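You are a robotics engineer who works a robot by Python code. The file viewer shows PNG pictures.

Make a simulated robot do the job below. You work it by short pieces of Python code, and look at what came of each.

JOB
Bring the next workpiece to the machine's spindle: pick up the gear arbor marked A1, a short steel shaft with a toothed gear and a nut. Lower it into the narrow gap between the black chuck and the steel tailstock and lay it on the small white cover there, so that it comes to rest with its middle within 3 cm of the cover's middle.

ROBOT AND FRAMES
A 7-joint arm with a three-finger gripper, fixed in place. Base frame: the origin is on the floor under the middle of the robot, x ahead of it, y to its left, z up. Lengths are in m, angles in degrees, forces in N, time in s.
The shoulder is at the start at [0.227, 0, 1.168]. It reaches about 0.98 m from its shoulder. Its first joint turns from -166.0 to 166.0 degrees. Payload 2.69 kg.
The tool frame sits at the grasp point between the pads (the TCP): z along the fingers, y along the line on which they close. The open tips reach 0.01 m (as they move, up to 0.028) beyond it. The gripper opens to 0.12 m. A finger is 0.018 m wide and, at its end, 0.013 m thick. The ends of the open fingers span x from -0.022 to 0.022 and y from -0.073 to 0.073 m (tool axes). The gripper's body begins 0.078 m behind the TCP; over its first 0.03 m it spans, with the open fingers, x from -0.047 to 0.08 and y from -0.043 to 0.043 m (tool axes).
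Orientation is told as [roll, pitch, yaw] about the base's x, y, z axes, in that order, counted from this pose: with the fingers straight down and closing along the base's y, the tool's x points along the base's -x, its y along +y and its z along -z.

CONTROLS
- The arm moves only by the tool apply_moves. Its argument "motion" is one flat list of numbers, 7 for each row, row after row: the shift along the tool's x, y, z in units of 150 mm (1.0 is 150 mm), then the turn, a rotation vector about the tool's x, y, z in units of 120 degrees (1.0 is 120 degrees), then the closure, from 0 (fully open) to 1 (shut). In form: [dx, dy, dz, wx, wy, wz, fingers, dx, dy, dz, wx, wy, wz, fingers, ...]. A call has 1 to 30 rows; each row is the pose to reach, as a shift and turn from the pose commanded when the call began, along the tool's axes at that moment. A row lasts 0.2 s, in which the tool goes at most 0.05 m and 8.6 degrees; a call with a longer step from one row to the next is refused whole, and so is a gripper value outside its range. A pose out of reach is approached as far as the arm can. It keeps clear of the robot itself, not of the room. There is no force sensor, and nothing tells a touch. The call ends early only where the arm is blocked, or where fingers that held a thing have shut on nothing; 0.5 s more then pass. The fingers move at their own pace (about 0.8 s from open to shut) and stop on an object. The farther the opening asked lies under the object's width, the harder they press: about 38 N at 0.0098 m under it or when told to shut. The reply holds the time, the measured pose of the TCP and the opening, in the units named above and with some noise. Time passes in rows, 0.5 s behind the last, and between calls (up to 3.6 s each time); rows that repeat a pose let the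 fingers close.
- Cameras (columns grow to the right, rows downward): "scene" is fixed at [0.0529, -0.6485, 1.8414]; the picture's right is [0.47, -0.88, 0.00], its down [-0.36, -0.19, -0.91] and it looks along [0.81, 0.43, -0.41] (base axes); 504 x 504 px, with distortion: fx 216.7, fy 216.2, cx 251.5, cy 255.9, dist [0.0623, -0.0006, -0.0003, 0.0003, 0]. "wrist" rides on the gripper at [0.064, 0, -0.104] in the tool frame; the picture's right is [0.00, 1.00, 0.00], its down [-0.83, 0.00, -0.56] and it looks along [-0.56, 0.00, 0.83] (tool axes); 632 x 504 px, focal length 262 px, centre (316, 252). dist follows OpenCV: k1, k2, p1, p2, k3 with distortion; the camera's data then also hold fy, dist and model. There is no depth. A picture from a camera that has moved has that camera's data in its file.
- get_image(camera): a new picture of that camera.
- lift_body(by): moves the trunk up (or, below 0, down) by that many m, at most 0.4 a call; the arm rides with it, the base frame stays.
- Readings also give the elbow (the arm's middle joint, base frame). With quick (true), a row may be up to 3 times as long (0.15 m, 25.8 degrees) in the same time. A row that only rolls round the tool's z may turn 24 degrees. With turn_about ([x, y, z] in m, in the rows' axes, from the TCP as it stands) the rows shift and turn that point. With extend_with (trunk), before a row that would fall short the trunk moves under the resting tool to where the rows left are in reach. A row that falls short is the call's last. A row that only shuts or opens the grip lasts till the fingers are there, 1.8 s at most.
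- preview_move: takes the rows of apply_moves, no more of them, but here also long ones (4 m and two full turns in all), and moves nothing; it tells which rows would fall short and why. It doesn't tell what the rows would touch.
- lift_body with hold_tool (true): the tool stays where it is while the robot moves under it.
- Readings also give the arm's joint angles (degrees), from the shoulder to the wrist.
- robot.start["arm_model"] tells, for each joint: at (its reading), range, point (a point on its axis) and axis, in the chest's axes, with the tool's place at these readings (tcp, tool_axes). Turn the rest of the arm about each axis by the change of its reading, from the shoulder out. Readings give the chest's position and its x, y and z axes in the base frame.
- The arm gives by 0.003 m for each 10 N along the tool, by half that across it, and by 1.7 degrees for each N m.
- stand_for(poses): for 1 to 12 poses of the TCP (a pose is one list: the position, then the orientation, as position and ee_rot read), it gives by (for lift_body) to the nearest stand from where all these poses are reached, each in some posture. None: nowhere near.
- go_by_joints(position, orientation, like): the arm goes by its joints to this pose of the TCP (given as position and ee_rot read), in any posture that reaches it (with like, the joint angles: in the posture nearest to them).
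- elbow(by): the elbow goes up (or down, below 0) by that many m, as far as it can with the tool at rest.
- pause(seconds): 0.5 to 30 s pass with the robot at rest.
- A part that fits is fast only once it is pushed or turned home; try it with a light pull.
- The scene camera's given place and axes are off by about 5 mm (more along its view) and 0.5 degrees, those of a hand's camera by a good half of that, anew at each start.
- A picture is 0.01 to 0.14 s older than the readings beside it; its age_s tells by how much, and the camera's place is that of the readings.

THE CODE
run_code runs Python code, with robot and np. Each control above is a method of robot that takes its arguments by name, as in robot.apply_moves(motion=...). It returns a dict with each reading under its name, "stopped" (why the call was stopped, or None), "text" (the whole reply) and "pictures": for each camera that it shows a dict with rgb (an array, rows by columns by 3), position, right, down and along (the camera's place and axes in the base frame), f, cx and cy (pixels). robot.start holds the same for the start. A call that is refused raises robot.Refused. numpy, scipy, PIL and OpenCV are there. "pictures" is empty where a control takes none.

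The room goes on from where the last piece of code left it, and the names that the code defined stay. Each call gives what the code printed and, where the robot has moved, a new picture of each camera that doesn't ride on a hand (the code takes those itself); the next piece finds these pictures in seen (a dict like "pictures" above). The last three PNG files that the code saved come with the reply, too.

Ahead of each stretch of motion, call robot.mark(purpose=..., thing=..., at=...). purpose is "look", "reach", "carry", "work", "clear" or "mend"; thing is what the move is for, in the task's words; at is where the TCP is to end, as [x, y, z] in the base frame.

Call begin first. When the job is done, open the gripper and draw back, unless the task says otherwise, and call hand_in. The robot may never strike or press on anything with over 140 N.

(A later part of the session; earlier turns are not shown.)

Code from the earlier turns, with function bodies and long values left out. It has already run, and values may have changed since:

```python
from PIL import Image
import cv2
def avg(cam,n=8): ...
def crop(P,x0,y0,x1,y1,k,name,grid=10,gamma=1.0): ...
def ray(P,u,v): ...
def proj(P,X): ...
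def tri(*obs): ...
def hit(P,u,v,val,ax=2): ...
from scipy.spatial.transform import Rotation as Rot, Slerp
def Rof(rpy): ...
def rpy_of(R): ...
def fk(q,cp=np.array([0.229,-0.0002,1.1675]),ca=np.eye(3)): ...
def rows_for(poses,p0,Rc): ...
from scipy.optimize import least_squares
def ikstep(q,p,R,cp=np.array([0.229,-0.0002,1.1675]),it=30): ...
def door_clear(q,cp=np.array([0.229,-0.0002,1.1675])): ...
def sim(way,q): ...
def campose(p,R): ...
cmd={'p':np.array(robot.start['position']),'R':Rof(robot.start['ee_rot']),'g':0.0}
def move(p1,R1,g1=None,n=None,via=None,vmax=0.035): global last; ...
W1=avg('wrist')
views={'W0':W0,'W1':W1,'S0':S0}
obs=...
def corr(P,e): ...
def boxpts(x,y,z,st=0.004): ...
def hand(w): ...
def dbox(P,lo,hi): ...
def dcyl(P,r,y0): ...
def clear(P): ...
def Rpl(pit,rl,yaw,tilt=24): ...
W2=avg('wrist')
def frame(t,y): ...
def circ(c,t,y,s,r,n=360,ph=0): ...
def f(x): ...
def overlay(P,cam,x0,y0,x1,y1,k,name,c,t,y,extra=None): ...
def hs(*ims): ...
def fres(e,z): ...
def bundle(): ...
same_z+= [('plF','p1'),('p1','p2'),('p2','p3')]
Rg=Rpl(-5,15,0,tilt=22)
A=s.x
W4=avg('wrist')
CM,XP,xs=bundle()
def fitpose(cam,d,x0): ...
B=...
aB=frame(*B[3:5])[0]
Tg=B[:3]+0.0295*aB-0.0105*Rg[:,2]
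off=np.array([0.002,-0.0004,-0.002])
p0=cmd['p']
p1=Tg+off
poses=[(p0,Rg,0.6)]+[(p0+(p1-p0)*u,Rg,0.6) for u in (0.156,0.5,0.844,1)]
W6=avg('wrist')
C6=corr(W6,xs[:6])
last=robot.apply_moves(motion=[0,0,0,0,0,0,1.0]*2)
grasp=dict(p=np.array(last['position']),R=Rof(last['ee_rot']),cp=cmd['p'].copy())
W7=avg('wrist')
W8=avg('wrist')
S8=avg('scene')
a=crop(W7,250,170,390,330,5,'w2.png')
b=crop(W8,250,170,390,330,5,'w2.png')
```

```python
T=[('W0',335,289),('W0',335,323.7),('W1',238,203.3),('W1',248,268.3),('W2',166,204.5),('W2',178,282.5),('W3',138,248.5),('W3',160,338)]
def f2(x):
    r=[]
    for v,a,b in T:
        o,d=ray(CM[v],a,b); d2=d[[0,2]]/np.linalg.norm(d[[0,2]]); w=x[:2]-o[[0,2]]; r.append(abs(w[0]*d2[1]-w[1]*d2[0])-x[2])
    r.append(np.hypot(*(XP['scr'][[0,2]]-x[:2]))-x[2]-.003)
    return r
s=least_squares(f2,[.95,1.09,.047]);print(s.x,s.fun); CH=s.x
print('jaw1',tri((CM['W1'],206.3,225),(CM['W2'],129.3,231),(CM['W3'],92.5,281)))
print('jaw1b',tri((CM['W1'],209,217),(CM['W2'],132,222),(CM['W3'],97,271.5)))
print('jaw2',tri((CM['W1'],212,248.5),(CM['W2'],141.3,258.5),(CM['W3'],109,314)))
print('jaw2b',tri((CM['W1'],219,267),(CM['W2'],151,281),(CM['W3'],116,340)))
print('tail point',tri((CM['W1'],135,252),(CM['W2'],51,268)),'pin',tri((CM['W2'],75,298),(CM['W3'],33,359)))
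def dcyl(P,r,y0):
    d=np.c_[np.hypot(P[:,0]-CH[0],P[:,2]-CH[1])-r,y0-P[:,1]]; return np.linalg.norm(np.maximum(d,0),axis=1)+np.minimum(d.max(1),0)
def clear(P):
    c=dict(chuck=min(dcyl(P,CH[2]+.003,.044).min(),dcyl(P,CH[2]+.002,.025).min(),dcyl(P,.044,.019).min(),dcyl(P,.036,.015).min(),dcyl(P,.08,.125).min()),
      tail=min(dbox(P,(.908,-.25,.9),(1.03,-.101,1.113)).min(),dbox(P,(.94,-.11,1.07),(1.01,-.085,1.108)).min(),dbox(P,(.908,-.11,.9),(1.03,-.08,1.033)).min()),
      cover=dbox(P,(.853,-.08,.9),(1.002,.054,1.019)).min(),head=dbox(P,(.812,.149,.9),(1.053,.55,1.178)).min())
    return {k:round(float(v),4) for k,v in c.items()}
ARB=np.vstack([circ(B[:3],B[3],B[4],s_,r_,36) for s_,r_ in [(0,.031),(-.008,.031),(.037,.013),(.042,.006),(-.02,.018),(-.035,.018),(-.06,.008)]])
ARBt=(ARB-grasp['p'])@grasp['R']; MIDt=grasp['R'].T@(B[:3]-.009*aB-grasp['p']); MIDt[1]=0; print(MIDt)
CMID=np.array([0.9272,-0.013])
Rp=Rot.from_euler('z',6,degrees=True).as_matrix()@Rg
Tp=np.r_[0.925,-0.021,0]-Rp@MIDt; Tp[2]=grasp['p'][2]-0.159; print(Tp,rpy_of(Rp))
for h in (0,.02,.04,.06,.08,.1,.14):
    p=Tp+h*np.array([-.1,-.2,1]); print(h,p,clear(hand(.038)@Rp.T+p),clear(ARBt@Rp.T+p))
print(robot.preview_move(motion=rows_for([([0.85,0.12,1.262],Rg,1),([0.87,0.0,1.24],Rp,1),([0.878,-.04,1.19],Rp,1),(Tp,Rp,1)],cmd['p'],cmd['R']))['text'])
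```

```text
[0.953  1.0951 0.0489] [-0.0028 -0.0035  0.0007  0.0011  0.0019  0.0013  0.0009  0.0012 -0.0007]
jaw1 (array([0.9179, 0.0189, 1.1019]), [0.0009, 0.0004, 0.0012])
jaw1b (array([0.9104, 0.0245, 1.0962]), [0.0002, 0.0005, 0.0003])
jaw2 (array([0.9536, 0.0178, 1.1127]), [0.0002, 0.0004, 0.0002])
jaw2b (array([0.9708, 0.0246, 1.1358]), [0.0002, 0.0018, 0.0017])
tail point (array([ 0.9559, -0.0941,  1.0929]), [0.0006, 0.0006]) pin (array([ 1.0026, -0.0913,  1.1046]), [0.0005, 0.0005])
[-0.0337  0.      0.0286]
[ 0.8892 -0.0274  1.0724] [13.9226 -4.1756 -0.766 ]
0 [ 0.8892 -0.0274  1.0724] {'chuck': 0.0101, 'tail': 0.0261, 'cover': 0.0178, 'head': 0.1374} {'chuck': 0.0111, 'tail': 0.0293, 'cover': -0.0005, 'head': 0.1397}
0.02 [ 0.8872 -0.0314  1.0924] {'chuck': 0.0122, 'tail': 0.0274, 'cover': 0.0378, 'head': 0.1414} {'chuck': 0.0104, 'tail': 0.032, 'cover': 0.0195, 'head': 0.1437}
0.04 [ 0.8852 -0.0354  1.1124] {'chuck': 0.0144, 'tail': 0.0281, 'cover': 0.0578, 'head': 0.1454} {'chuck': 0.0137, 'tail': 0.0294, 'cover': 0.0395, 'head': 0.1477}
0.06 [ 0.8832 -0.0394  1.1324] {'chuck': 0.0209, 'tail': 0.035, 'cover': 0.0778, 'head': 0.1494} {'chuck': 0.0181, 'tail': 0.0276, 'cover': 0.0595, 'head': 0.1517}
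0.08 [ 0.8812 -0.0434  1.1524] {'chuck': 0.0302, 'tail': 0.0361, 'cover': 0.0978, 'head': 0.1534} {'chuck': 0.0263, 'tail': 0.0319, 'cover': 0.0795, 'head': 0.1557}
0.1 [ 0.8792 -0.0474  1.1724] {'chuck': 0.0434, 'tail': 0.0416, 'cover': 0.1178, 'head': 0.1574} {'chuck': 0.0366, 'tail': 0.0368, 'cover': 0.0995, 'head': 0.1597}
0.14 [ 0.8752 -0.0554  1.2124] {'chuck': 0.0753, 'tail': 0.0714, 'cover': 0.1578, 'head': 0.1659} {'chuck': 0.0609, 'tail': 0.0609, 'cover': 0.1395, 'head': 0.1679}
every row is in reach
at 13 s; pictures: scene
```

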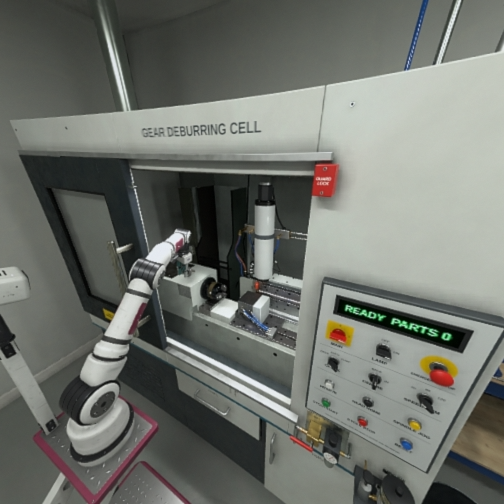

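```python
p1=Tp+np.array([-.002,-.009,.032])+[.002,0,0]; via=[[0.85,0.10,1.285],[0.875,-0.05,1.30],[0.884,-0.045,1.19]]
ctrl=[cmd['p']]+[np.array(v) for v in via]+[p1]; mins=[]
for t in np.linspace(0,1,25):
    P=list(ctrl)
    while len(P)>1: P=[(1-t)*a+t*b for a,b in zip(P,P[1:])]
    R=Slerp([0,1],Rot.from_matrix([Rg,Rp]))(t).as_matrix(); c=clear(np.vstack([hand(.027),ARBt])@R.T+P[0]); mins.append(min(c.values()))
print(mins)
assert min(mins)>0.011
robot.mark(purpose="carry",thing="gear arbor A1",at=[float(x) for x in Tp.round(3)])
r=move(p1,Rp,via=via,vmax=0.036)
W9=avg('wrist'); S9=avg('scene'); C9=corr(W9,xs[:6])
a=crop(W8,250,170,390,330,5,'w2.png');b=crop(W9,250,170,390,330,5,'w2.png');Image.fromarray(hs(a,b)).save('w2.png')
im=crop(W9,0,0,632,504,2,'w.png',grid=20)
for n in('cFL','cFR','cBR','tFL','scr','b1','b3'):
    uv=proj(C9,XP[n])[0]; print(n,uv); cv2.circle(im,tuple(((uv+.5)*2).astype(int)),5,(255,0,0),1)
Image.fromarray(im).save('w.png')
crop(S9,180,240,280,335,10,'s.png');
```

```text
[0.0185, 0.024, 0.029, 0.0332, 0.0373, 0.0449, 0.0515, 0.0602, 0.0704, 0.0705, 0.067, 0.0624, 0.0572, 0.0528, 0.0491, 0.046, 0.0421, 0.0376, 0.0337, 0.0293, 0.0243, 0.0199, 0.0173, 0.0162, 0.0147]
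clock: 16.8
position: [0.8888, -0.0358, 1.1057]
ee_rot: [14.0, -4.3, -0.7]
opening: 0.0264
joint angles: [24.0, 49.1, 32.0, 63.5, -10.3, 68.3, 1.2]
elbow: [0.5273, -0.1099, 1.3989]
joints allow a turn about the tool's z of: [190.0, -190.0]
trunk travel left (down, up): [-0.465, 0.121]
chest position: [0.2297, -0.0002, 1.1666]
chest axes: [[1.0, 0.0, -0.0011], [0.0, 1.0, 0.0001], [0.0011, -0.0001, 1.0]] None
cFL [408.3703 123.0891]
cFR [212.9638 133.2623]
cBR [248.8888 295.1231]
tFL [176.8209 314.267 ]
scr [510.8402 242.3167]
b1 [187.4252 143.9174]
b3 [484.9768 150.0081]
at 17 s; pictures: scene, w2.png, w.png, s.png
```

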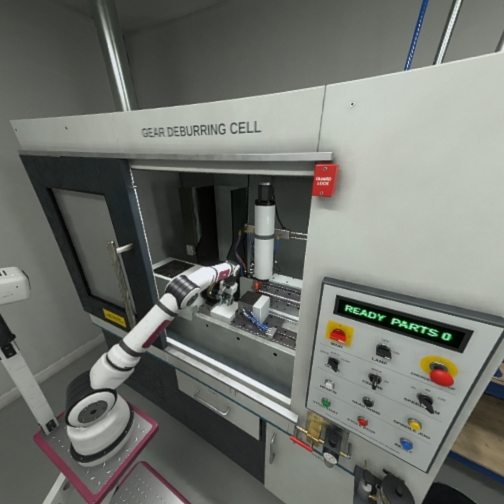

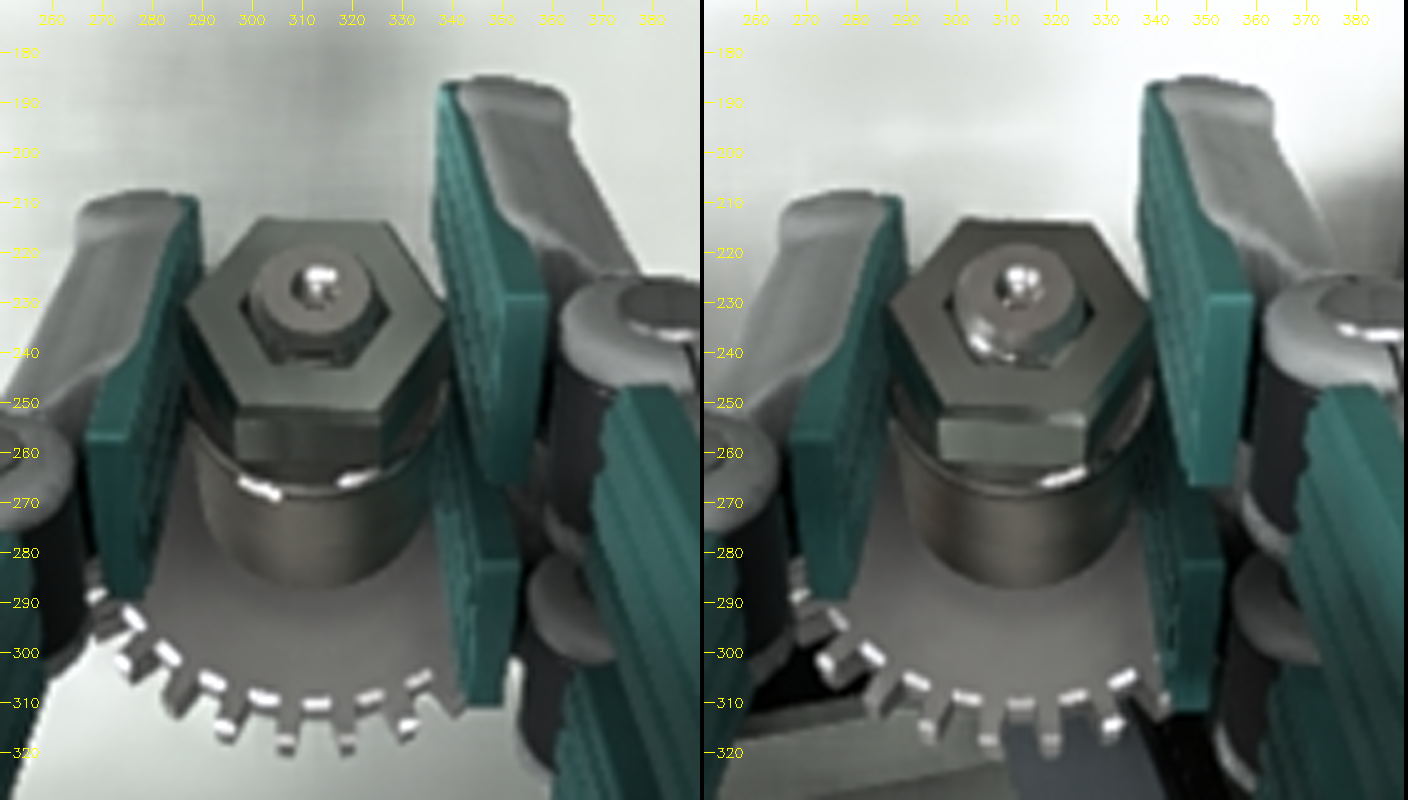

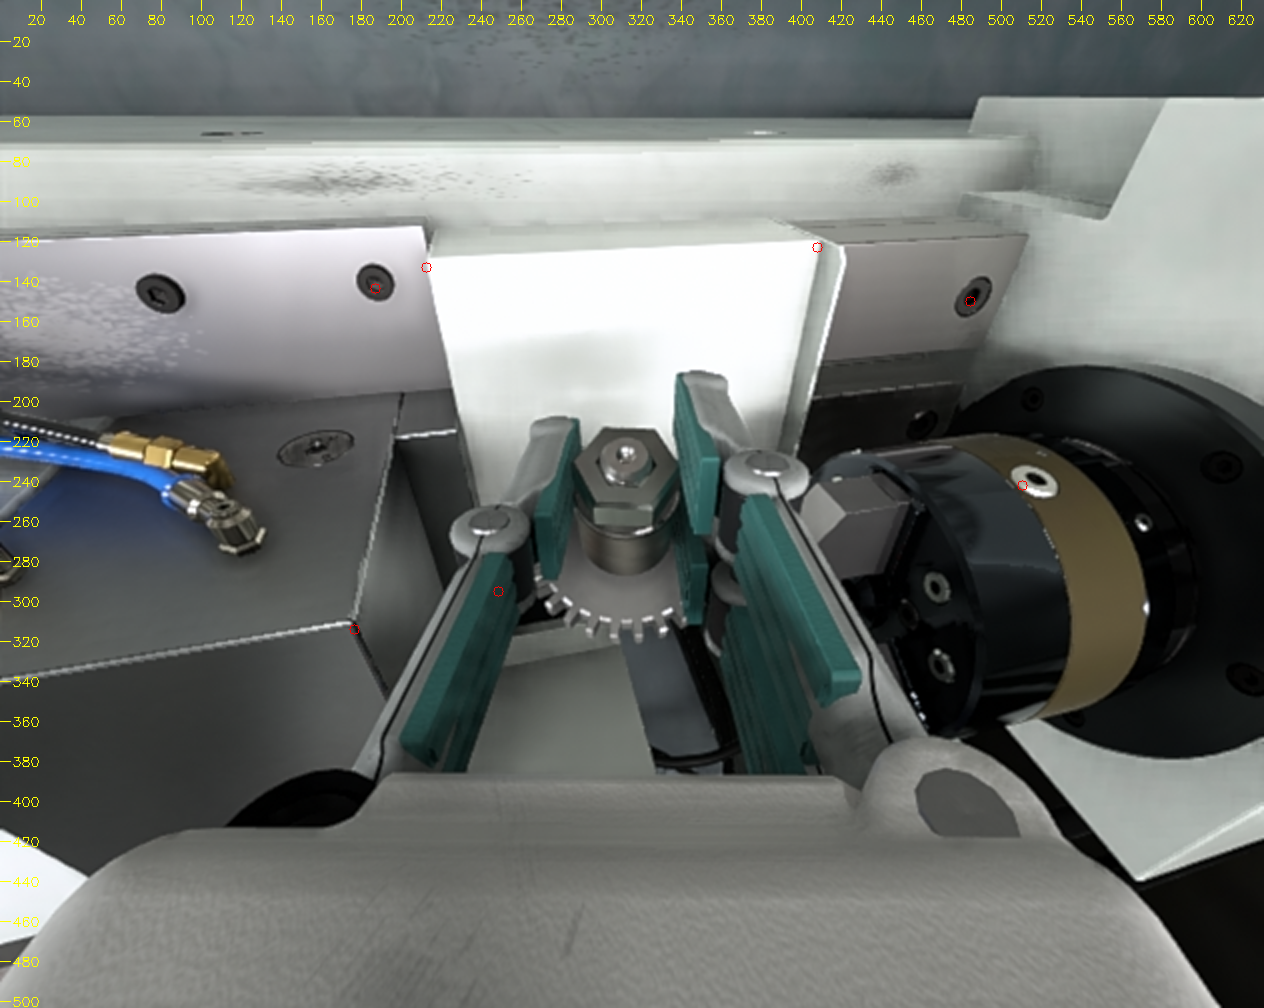

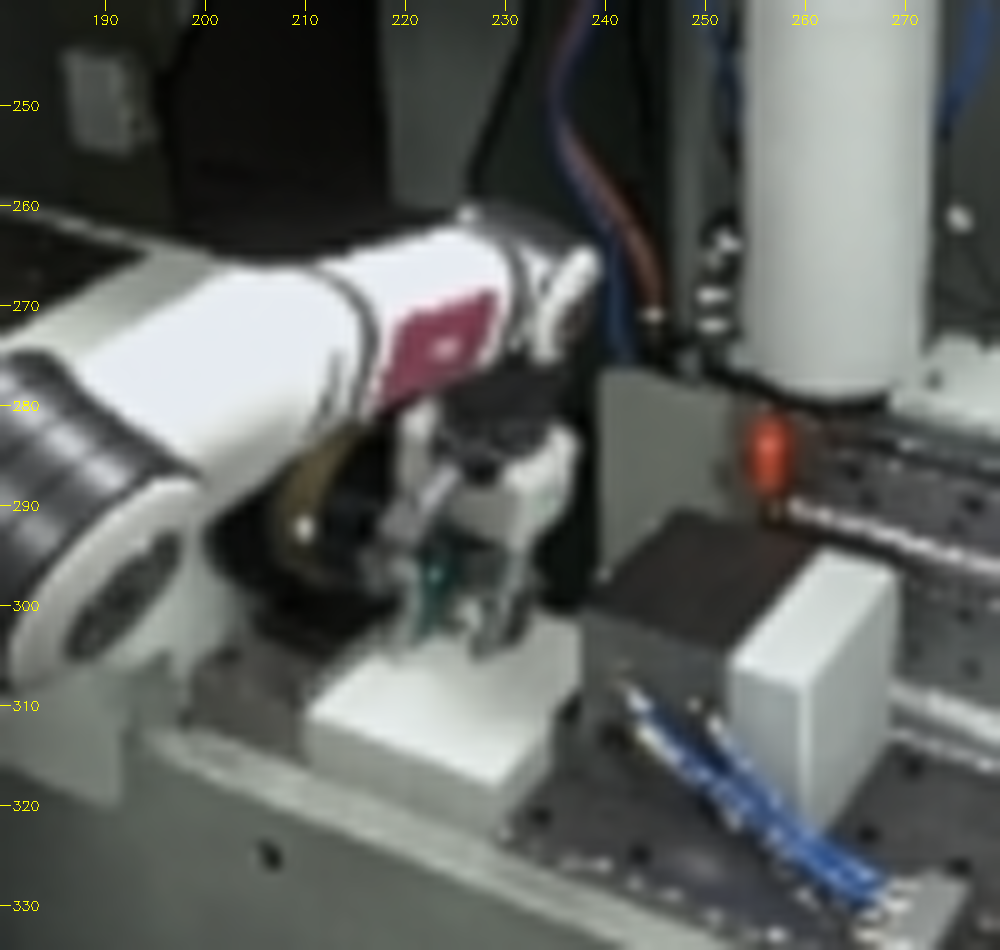

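```python
a=crop(W9,165,100,255,170,8,'w.png',gamma=2);b=crop(W9,360,95,450,165,8,'w.png',gamma=3)
c=crop(W1,105,140,150,175,16,'w.png',gamma=2);d=crop(W2,15,140,60,175,16,'w.png',gamma=2)
Image.fromarray(np.vstack([hs(a,b),hs(c,d)])).save('w.png')
views['W9']=W9
for n,uv in {'cFR':(214,128.3),'tFL':(175.5,310),'scr':(517,239.7),'b1':(187.3,140.5),'b2':(80,146),'b3':(486.3,148)}.items(): obs[n]['W9']=uv
del obs['cFL']; same_z=[p for p in same_z if 'cFL' not in p]
CM,XP,xs=bundle(); print(xs[20:].reshape(-1,6))
for z in (XP['cFR'][2],): print([hit(CM['W9'],*uv,z) for uv in [(214,128.3),(310,123.8),(410,119.5),(239,250),(389,222)]])
```

```text
cost 42.05606941093794 wrist [ 0.002  -0.0036 -0.0032  0.0041 -0.001  -0.0068] scene [ 0.0012 -0.     -0.0038  0.0028 -0.0049 -0.0047] [0.0099 0.0268 0.0602 0.0303 0.0463 0.0089 0.013  0.0016]
hsF [0.811  0.1498 1.1792] [0.001  0.0007 0.0018]
hsB [1.0489 0.1497 1.1797] [0.0027 0.001  0.0019]
plB [1.0343 0.3139 1.1812] [0.0044 0.0026 0.0031]
plF [0.8296 0.3122 1.1812] [0.0017 0.0021 0.003 ]
plF2 [0.8281 0.5063 1.1814] [0.0019 0.005  0.0031]
cFR [ 0.8525 -0.0789  1.0197] [0.0013 0.001  0.002 ]
tFL [ 0.9085 -0.1023  1.1111] [0.0017 0.0011 0.0019]
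tFM [ 0.9072 -0.1983  1.1113] [0.0017 0.0016 0.002 ]
h1 [ 0.8255 -0.15    0.9297] [0.0017 0.0016 0.0028]
h2 [0.8247 0.0689 0.9299] [0.0016 0.0011 0.0028]
scr [0.9006 0.0876 1.1072] [0.0012 0.0008 0.0015]
b1 [ 0.8647 -0.1005  0.9958] [0.0014 0.0011 0.0022]
b2 [ 0.8649 -0.1654  0.9958] [0.0015 0.0014 0.0022]
b3 [0.8762 0.1323 1.0171] [0.0014 0.0011 0.0019]
cBR [ 0.999  -0.0782  1.0194] [0.0021 0.0016 0.0022]
p1 [0.8479 0.3571 1.1809] [0.0019 0.0027 0.003 ]
p2 [0.8479 0.3892 1.1806] [0.002  0.0032 0.003 ]
p3 [0.8474 0.4887 1.1803] [0.002  0.0047 0.0031]
tip [0.8197 0.2206 1.2271] [0.0014 0.0009 0.0021]
n1 [0.8199 0.2207 1.2116] [0.0014 0.0009 0.0023]
n2 [0.8221 0.2317 1.2175] [0.0015 0.001  0.0023]
n3 [0.8264 0.2316 1.2308] [0.0015 0.001  0.0021]
n6 [0.8231 0.2099 1.2168] [0.0014 0.0008 0.0022]
Traceback (most recent call last):
  File "code29", line 8, in <module>
    CM,XP,xs=bundle(); print(xs[20:].reshape(-1,6))
                             ~~~~~~~~~~~~~~~^^^^^^
ValueError: cannot reshape array of size 99 into shape (6)
at 17 s; pictures: w.png
```

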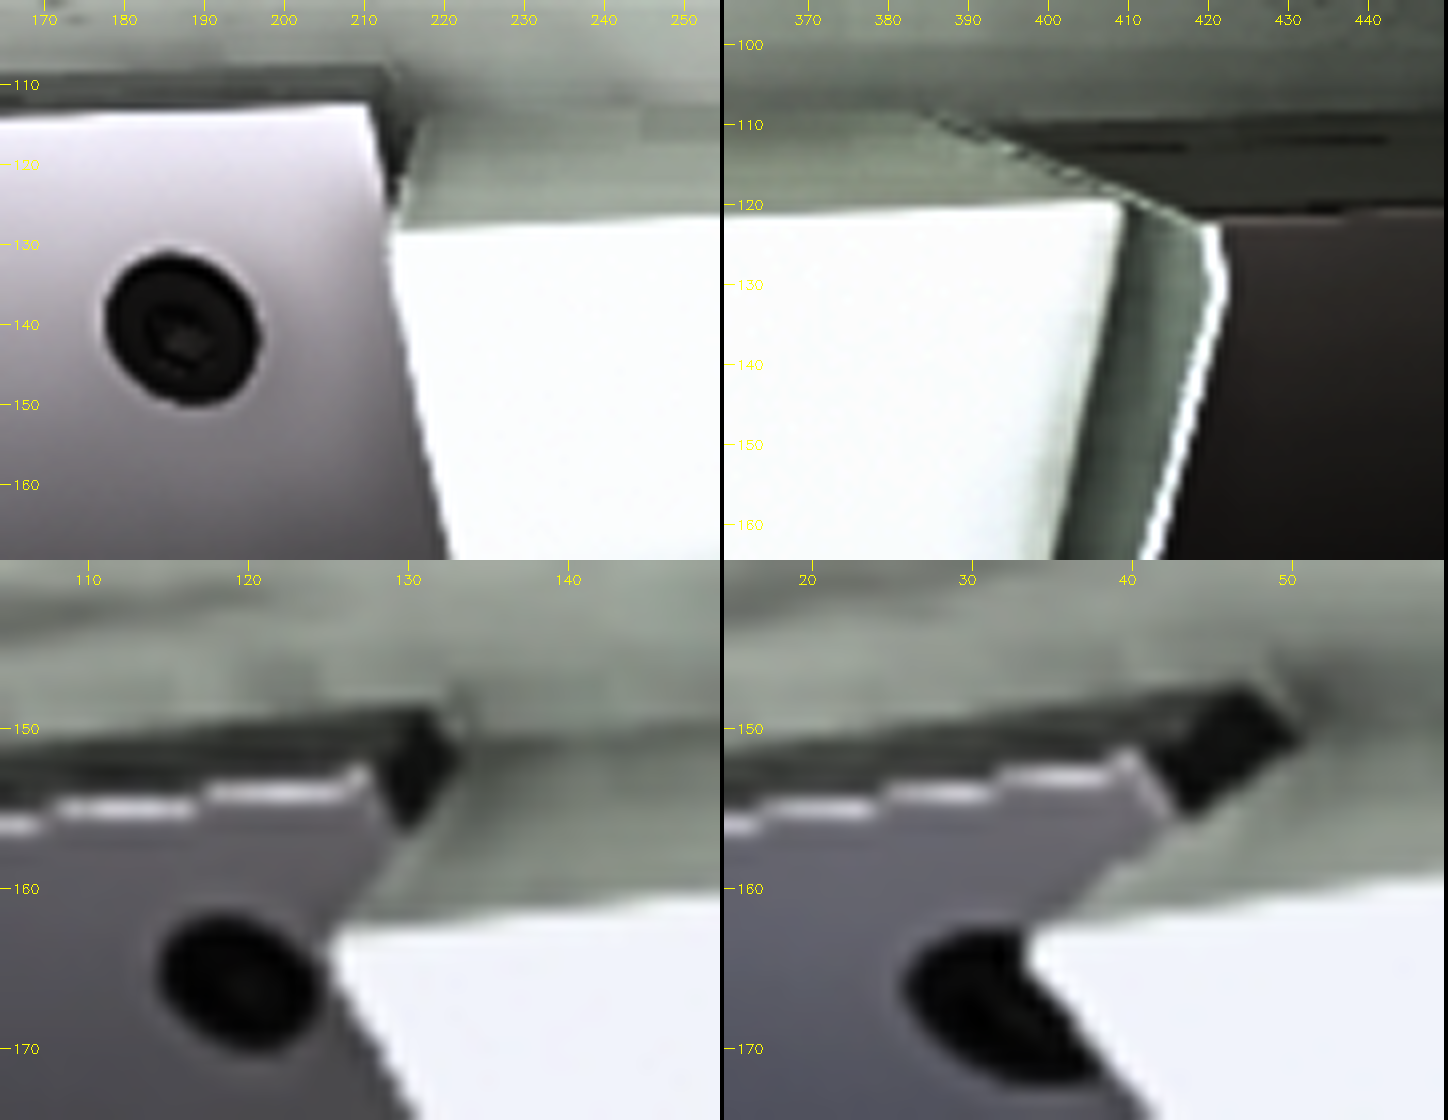

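```python
print(xs[20:50].reshape(-1,6))
print([hit(CM['W9'],*uv,XP['cFR'][2]) for uv in [(214,128.3),(310,123.8),(409.5,119.5),(239,250),(389,222)]])
p1=np.array([0.8897,-0.0278,1.067])
r=move(p1,Rp,via=[p1+[0,0,0.018]],n=6)
W10=avg('wrist')
a=crop(W9,250,170,390,330,5,'w2.png');b=crop(W10,250,170,390,330,5,'w2.png');Image.fromarray(hs(a,b)).save('w2.png')
crop(W10,0,0,632,504,2,'w.png',grid=20);
```

```text
[[ 0.0004  0.0007  0.     -0.0016  0.001   0.0001]
 [-0.0003 -0.0002 -0.0001  0.0003 -0.0008  0.001 ]
 [ 0.0003 -0.0008 -0.0001  0.0009 -0.0002  0.0004]
 [-0.0005 -0.0003 -0.0007  0.0001 -0.0008  0.0006]
 [-0.      0.0009  0.0007 -0.0002  0.0001 -0.0008]]
[array([ 0.8524, -0.0788,  1.0197]), array([ 0.852 , -0.0187,  1.0197]), array([0.8517, 0.0536, 1.0197]), array([ 0.9461, -0.079 ,  1.0197]), array([0.9364, 0.055 , 1.0197])]
clock: 18.1
position: [0.8889, -0.0288, 1.072]
ee_rot: [13.9, -4.6, -0.7]
opening: 0.0264
joint angles: [23.5, 50.4, 31.3, 67.1, -10.7, 63.3, 1.5]
elbow: [0.5307, -0.1138, 1.3908]
joints allow a turn about the tool's z of: [200.0, -200.0]
trunk travel left (down, up): [-0.465, 0.121]
chest position: [0.2292, -0.0002, 1.1668]
chest axes: [[1.0, 0.0, -0.0008], [0.0, 1.0, 0.0001], [0.0008, -0.0001, 1.0]] None
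at 18 s; pictures: scene, w2.png, w.png
```

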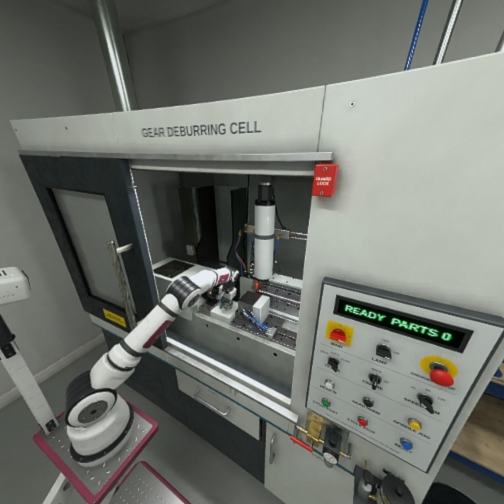

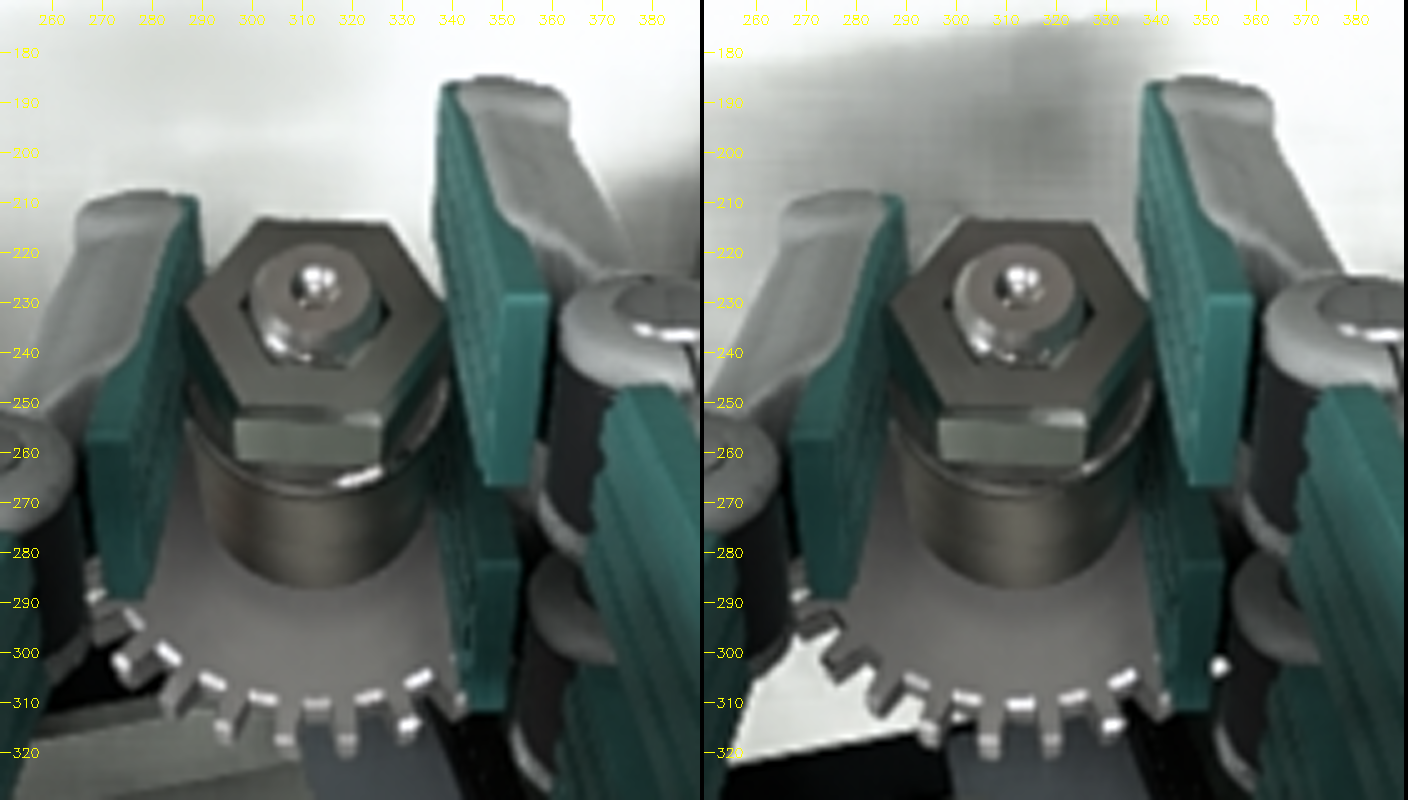

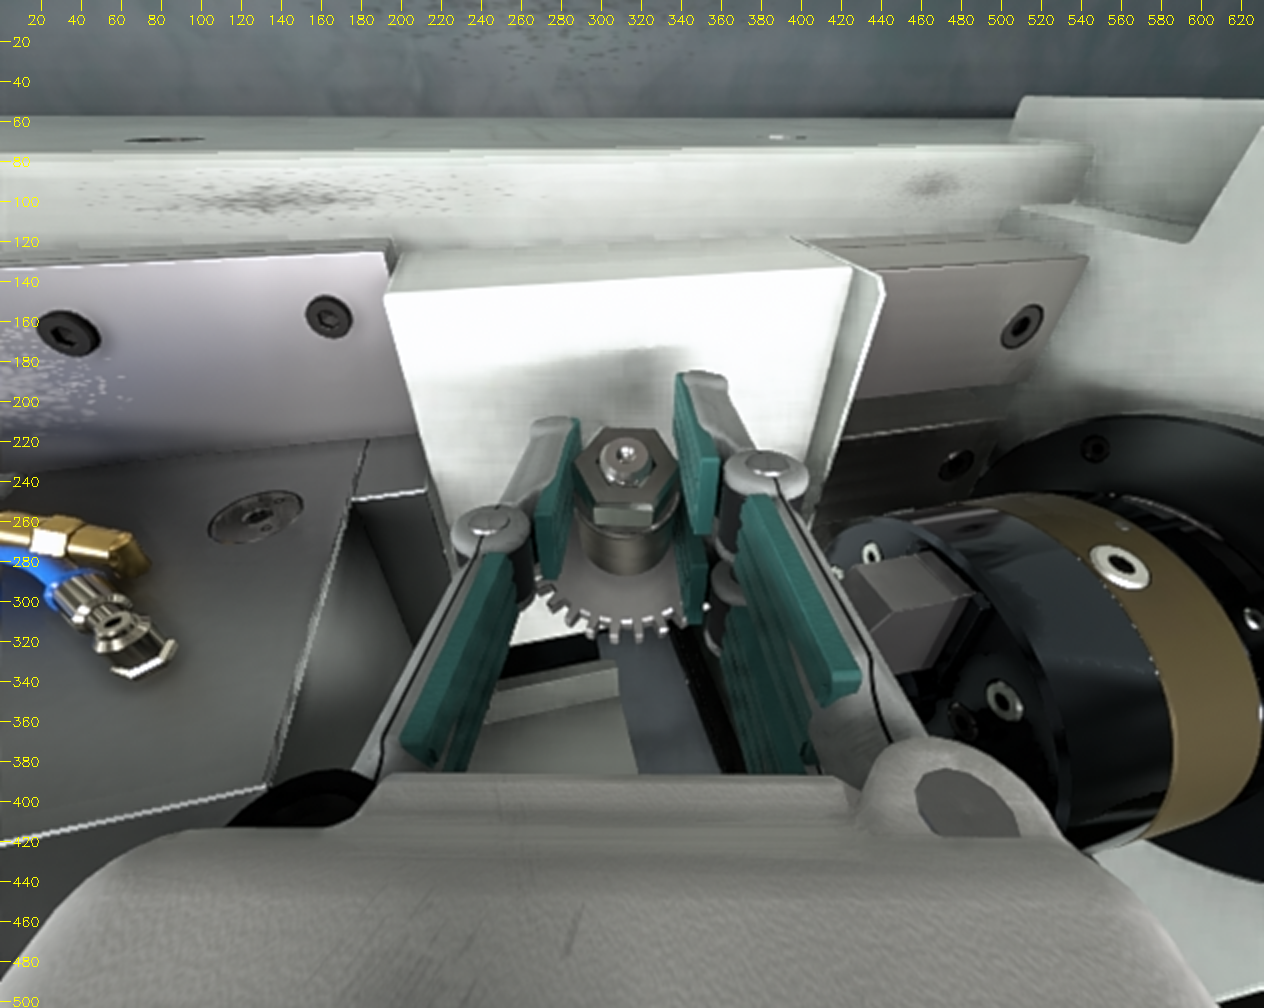

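```python
robot.mark(purpose="clear",thing="gear arbor A1",at=[0.80,-0.06,1.27])
last=robot.apply_moves(motion=[0,0,0,0,0,0,0.75, 0,0,0,0,0,0,0.67]); cmd.update(g=0.67); print(last['text'],last['stopped'])
W11=avg('wrist')
a=crop(W10,250,170,390,330,5,'w2.png');b=crop(W11,250,170,390,330,5,'w2.png');Image.fromarray(hs(a,b)).save('w2.png')
```

```text
clock: 19.1
position: [0.8878, -0.0286, 1.0693]
ee_rot: [14.0, -3.9, -0.8]
opening: 0.0395
joint angles: [23.4, 50.9, 31.2, 66.5, -10.5, 64.0, 1.5]
elbow: [0.5309, -0.1107, 1.388]
joints allow a turn about the tool's z of: [200.0, -200.0]
trunk travel left (down, up): [-0.465, 0.121]
chest position: [0.2295, -0.0002, 1.1666]
chest axes: [[1.0, 0.0, -0.0009], [0.0, 1.0, 0.0001], [0.0009, -0.0001, 1.0]] None
at 19 s; pictures: scene, w2.png
```

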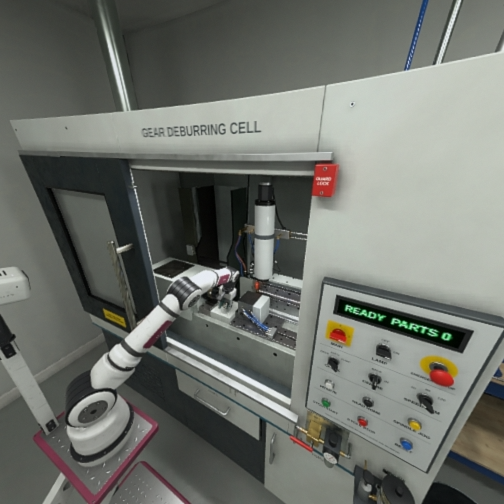

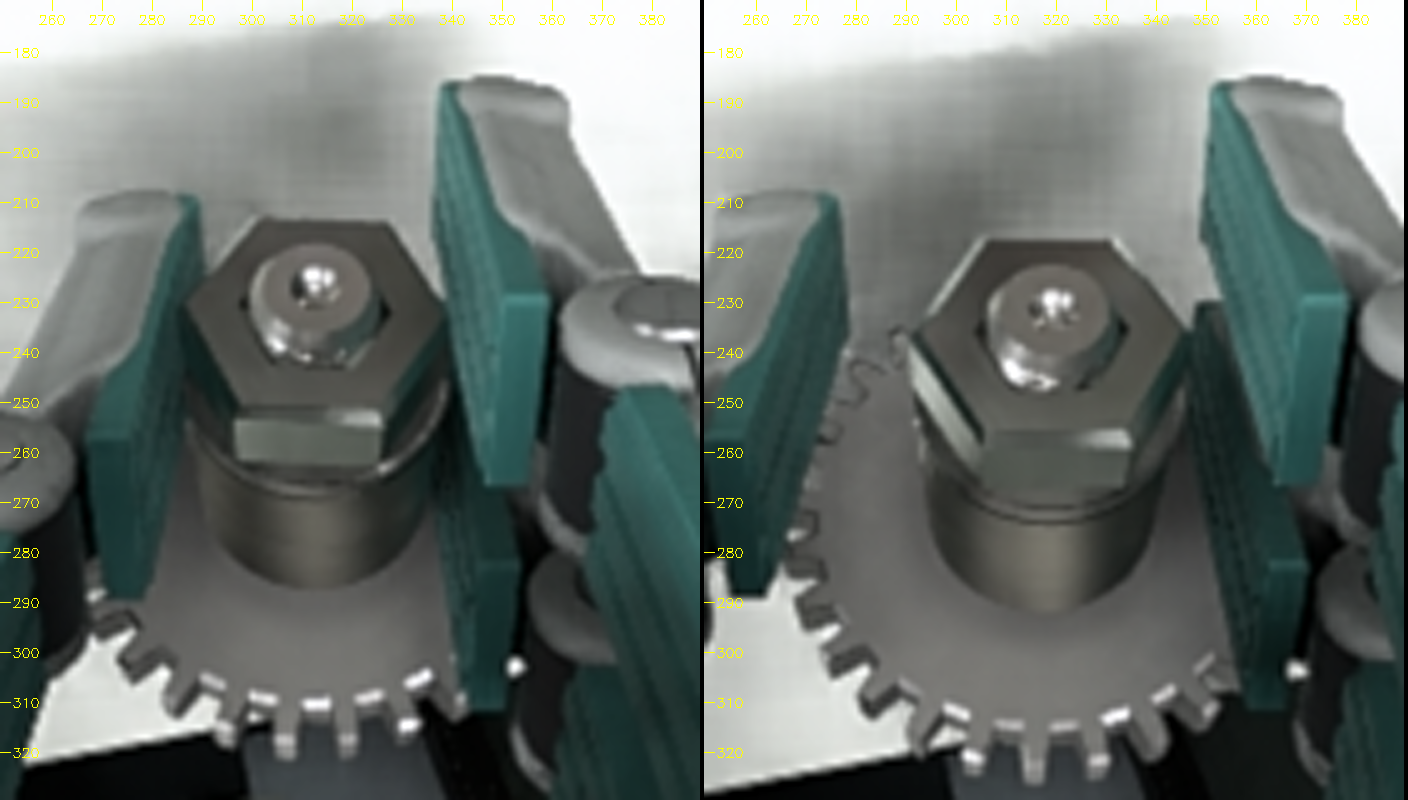

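```python
p0=cmd['p']; ctrl=[p0,p0+Rp@[0.002,0.004,-0.07],np.array([0.85,-0.055,1.22]),np.array([0.80,-0.06,1.27])]
poses=[];n=11
for i in range(1,n+1):
    t=i/n;u=3*t*t-2*t**3;P=list(ctrl)
    while len(P)>1: P=[(1-u)*a+u*b for a,b in zip(P,P[1:])]
    g=0.67*float(np.clip((1-u)/0.5,0,1)); poses.append((P[0],Rp,g)); print(P[0],round(g,2),Rp.T@(P[0]-p0),clear(hand(.12*(1-g))@Rp.T+P[0]))
assert all(min(clear(hand(.12*(1-g))@Rp.T+p).values())>0.007 for p,_,g in poses)
robot.mark(purpose="clear",thing="gear arbor A1",at=[0.80,-0.06,1.27])
last=robot.apply_moves(motion=rows_for(poses,p0,cmd['R'])); cmd.update(p=ctrl[-1],g=0.0); print(last['text'],last['stopped'])
W12=avg('wrist'); S12=avg('scene'); C12=corr(W12,xs[:6])
crop(W12,0,0,632,504,2,'w.png',grid=20)
u,v=proj(C12,[0.917,-0.021,1.05])[0].astype(int); crop(W12,u-50,v-50,u+50,v+50,10,'w2.png')
crop(S12,180,240,280,335,10,'s.png');
```

```text
[ 0.8892 -0.0287  1.0718] 0.67 [ 0.0002  0.0003 -0.0049] {'chuck': 0.0106, 'tail': 0.0246, 'cover': 0.017, 'head': 0.1379}
[ 0.8872 -0.0312  1.0853] 0.67 [ 0.0011  0.0011 -0.0187] {'chuck': 0.0125, 'tail': 0.0255, 'cover': 0.0304, 'head': 0.1404}
[ 0.8833 -0.0349  1.1058] 0.67 [ 0.0035  0.0024 -0.0398] {'chuck': 0.0149, 'tail': 0.0276, 'cover': 0.051, 'head': 0.1441}
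[ 0.8766 -0.0395  1.1318] 0.67 [ 0.0082  0.0042 -0.0665] {'chuck': 0.0227, 'tail': 0.0374, 'cover': 0.0769, 'head': 0.1487}
[ 0.8668 -0.0444  1.1607] 0.67 [ 0.0158  0.0064 -0.0964] {'chuck': 0.0412, 'tail': 0.0446, 'cover': 0.1059, 'head': 0.1536}
[ 0.8544 -0.0492  1.19  ] 0.58 [ 0.026   0.0089 -0.1268] {'chuck': 0.0654, 'tail': 0.0628, 'cover': 0.1345, 'head': 0.1532}
[ 0.8401 -0.0533  1.217 ] 0.4 [ 0.0382  0.0115 -0.1549] {'chuck': 0.095, 'tail': 0.0891, 'cover': 0.1629, 'head': 0.1497}
[ 0.8256 -0.0564  1.2395] 0.24 [ 0.051   0.0139 -0.1786] {'chuck': 0.125, 'tail': 0.1171, 'cover': 0.1897, 'head': 0.1525}
[ 0.8127 -0.0585  1.2562] 0.12 [ 0.0626  0.016  -0.1962] {'chuck': 0.1503, 'tail': 0.1407, 'cover': 0.2122, 'head': 0.1592}
[ 0.8035 -0.0596  1.2665] 0.03 [ 0.0711  0.0173 -0.2071] {'chuck': 0.1679, 'tail': 0.157, 'cover': 0.2279, 'head': 0.1656}
[ 0.8  -0.06  1.27] 0.0 [ 0.0742  0.0179 -0.2109] {'chuck': 0.1744, 'tail': 0.1631, 'cover': 0.2338, 'head': 0.1684}
clock: 21.7
position: [0.7981, -0.0599, 1.2732]
ee_rot: [14.1, -4.3, -1.1]
opening: 0.1201
joint angles: [33.3, 30.9, 36.1, 68.5, -3.3, 81.7, -1.1]
elbow: [0.4284, -0.1046, 1.4945]
joints allow a turn about the tool's z of: [190.0, -200.0]
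trunk travel left (down, up): [-0.465, 0.121]
chest position: [0.2266, -0.0001, 1.1675]
chest axes: [[1.0, 0.0, -0.0007], [0.0, 1.0, 0.0001], [0.0007, -0.0001, 1.0]] None
at 22 s; pictures: scene, w.png, w2.png, s.png
```

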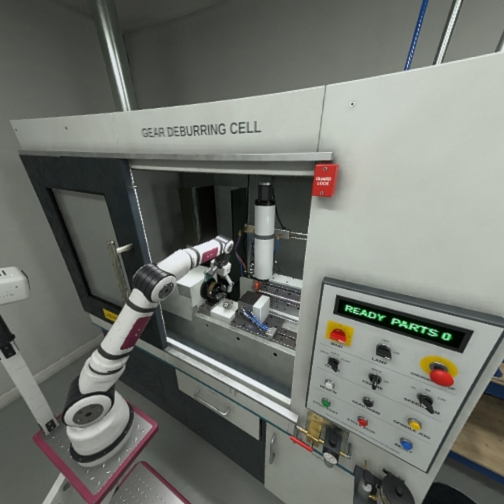

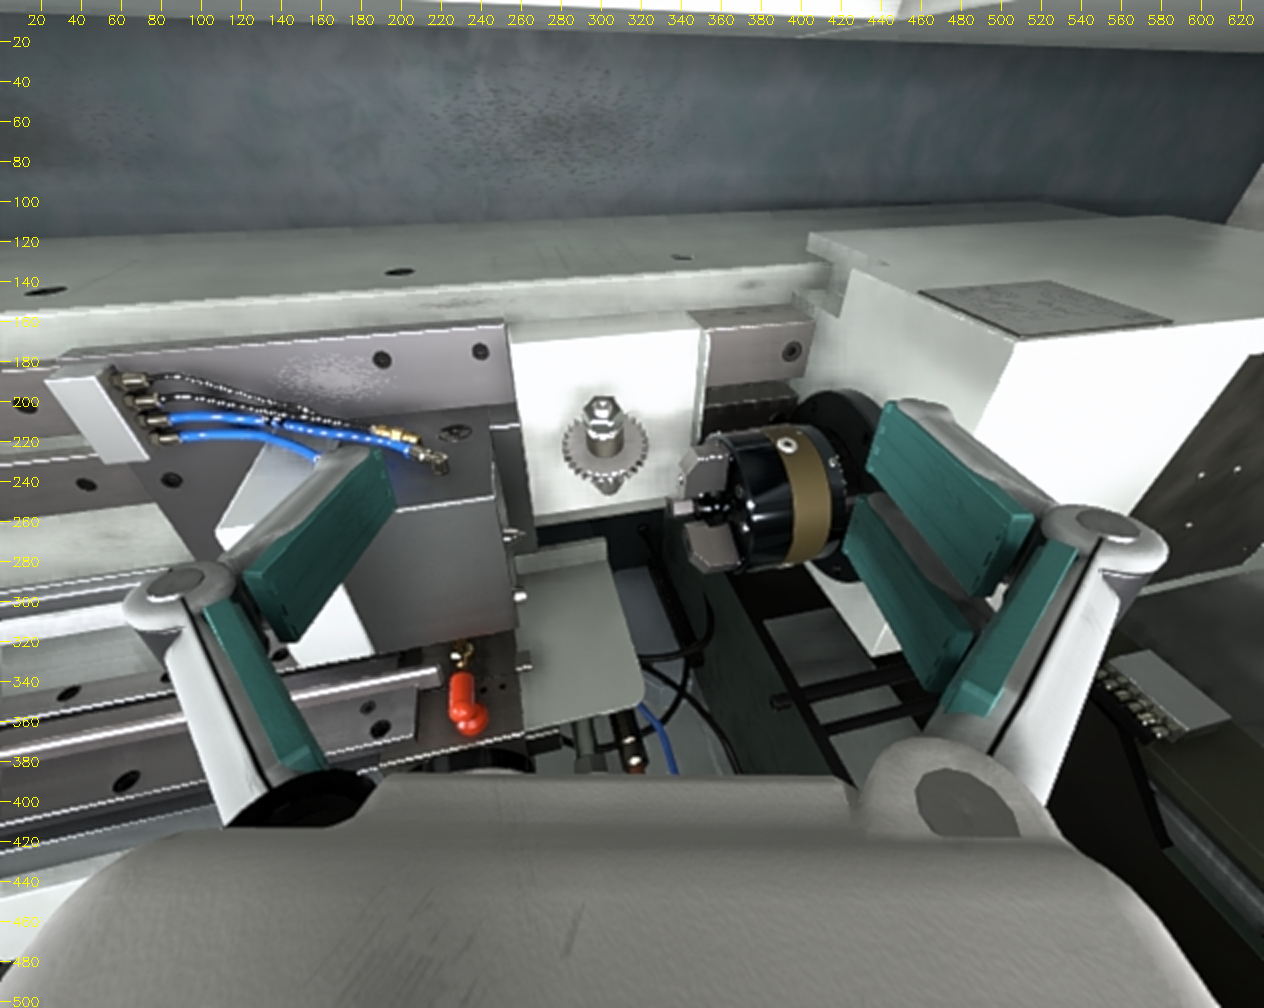

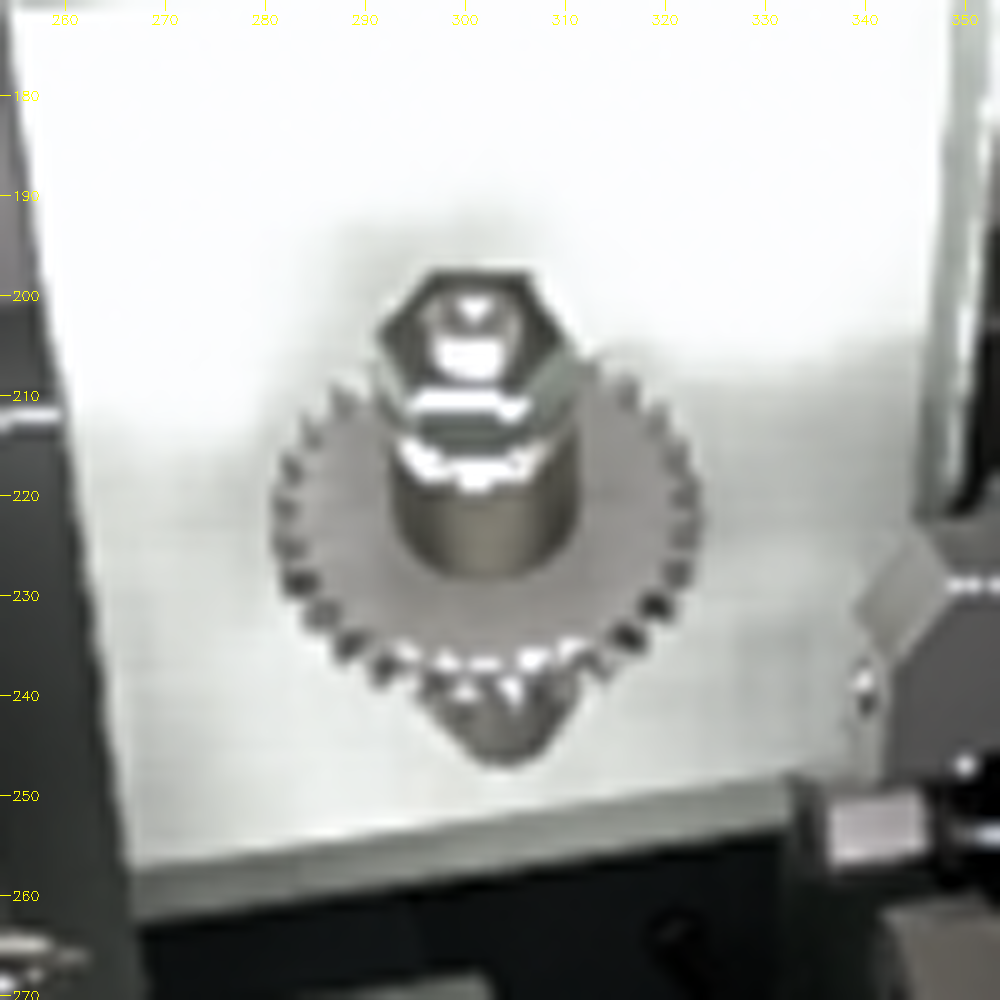

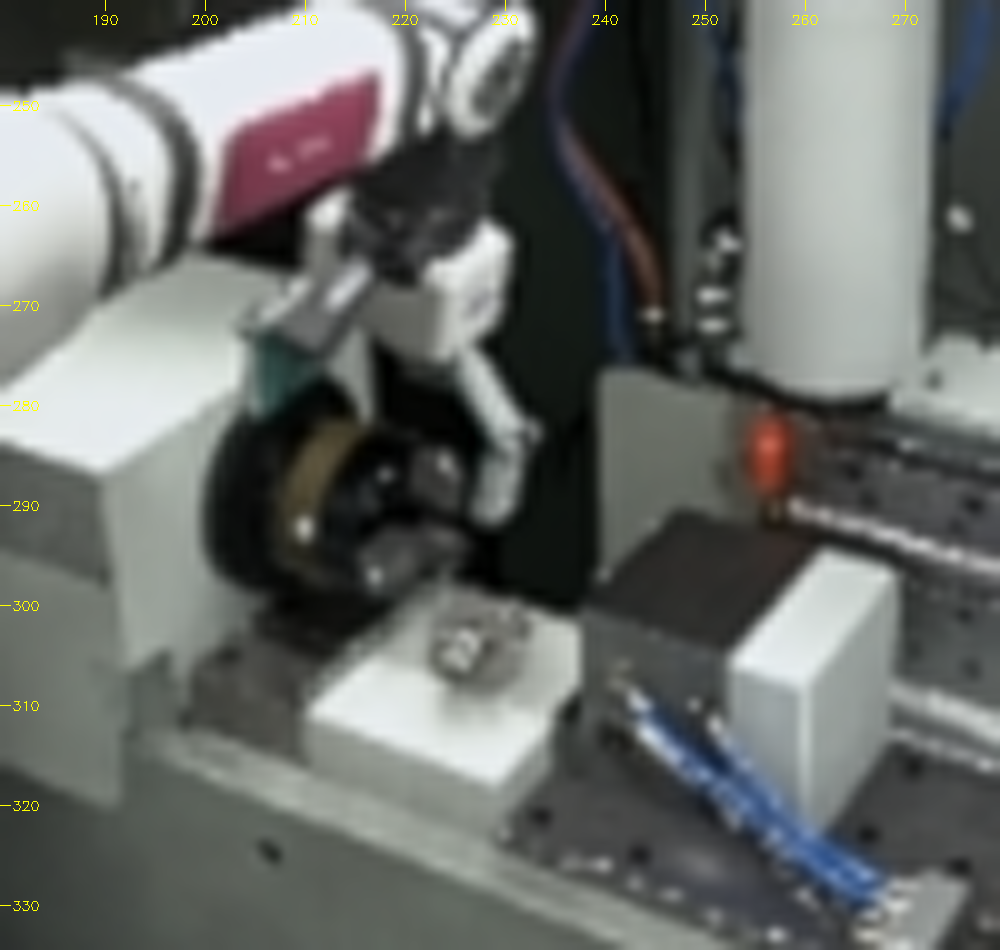

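```python
W13=avg('wrist'); print('change',np.abs(W13['rgb'][190:255,275:330].astype(float)-W12['rgb'][190:255,275:330]).mean())
E=fitpose(C12,dict(hexv=[(296.5,197.7),(306.3,197.9),(311,204.8),(306,211),(295.5,210.8),(291,204.3)],gear=[(280.7,222),(324,221.5),(316.5,208),(287,209.5)],slv=[(293.3,222),(302,228.7),(311.3,222)],tip=(300.8,201.7)),np.r_[.917,-.021,1.05,B[3],.1,B[5]])
mid=E[:3]-.009*frame(*E[3:5])[0]
cs=[hit(C12,*uv,1.0196) for uv in [(254,171.3),(349.5,162.5),(266.5,257.5),(330,248.5)]];print(cs)
cm=np.array([np.mean([c[0] for c in cs]),(cs[0][1]+cs[1][1])/2]);print(mid,cm,np.linalg.norm(mid[:2]-cm))
```

```text
change 4.372400932400932
1.7762603519846452 [ 0.9171 -0.0237  1.0484] [22.1997  6.3667 15.9618] [0.0021 0.0008 0.0038 0.017  0.0129 0.0247]
[array([ 0.8502, -0.0814,  1.0196]), array([0.8482, 0.0518, 1.0196]), array([ 0.9971, -0.0804,  1.0196]), array([0.9971, 0.0297, 1.0196])]
[ 0.9253 -0.0227  1.045 ] [ 0.9232 -0.0148] 0.008223512530291183
at 22 s; pictures: none, as the robot has not moved
```

```python
W14=avg('wrist')
ims=[crop(P,265,185,340,260,7,'w2.png') for P in (W12,W13,W14)];Image.fromarray(hs(*ims)).save('w2.png')
g=lambda P,b:cv2.cvtColor(P['rgb'][b[1]:b[3],b[0]:b[2]],cv2.COLOR_RGB2GRAY).astype(np.float32)
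for P,Q in((W12,W13),(W13,W14)):
    for nm,b in(('arbor',(275,190,330,250)),('chuck',(350,205,430,290)),('tail',(170,165,255,245))):
        M=np.eye(2,3,dtype=np.float32); cc,M=cv2.findTransformECC(g(P,b),g(Q,b),M,cv2.MOTION_TRANSLATION); print(nm,M[:,2],round(cc,4),np.abs(g(P,b)-g(Q,b)).mean())
```

```text
arbor [-0.0054 -0.0034] 0.9999 4.3963637
chuck [-0.0037 -0.0011] 1.0 1.3304411
tail [ 0.0017 -0.001 ] 1.0 2.9413235
arbor [0.0066 0.0052] 0.9999 5.0163636
chuck [0.0038 0.0014] 1.0 1.5033823
tail [0.     0.0003] 1.0 3.3088236
at 22 s; pictures: w2.png
```

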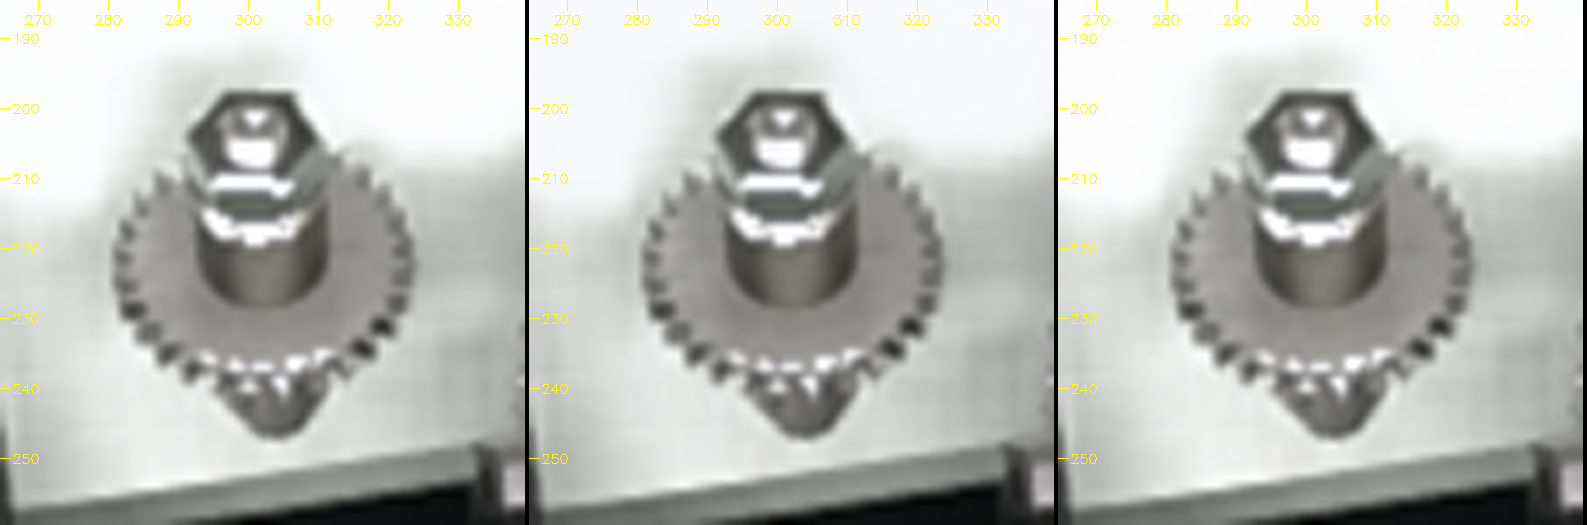

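Request:
hand_in()

```text
Handed in.
```

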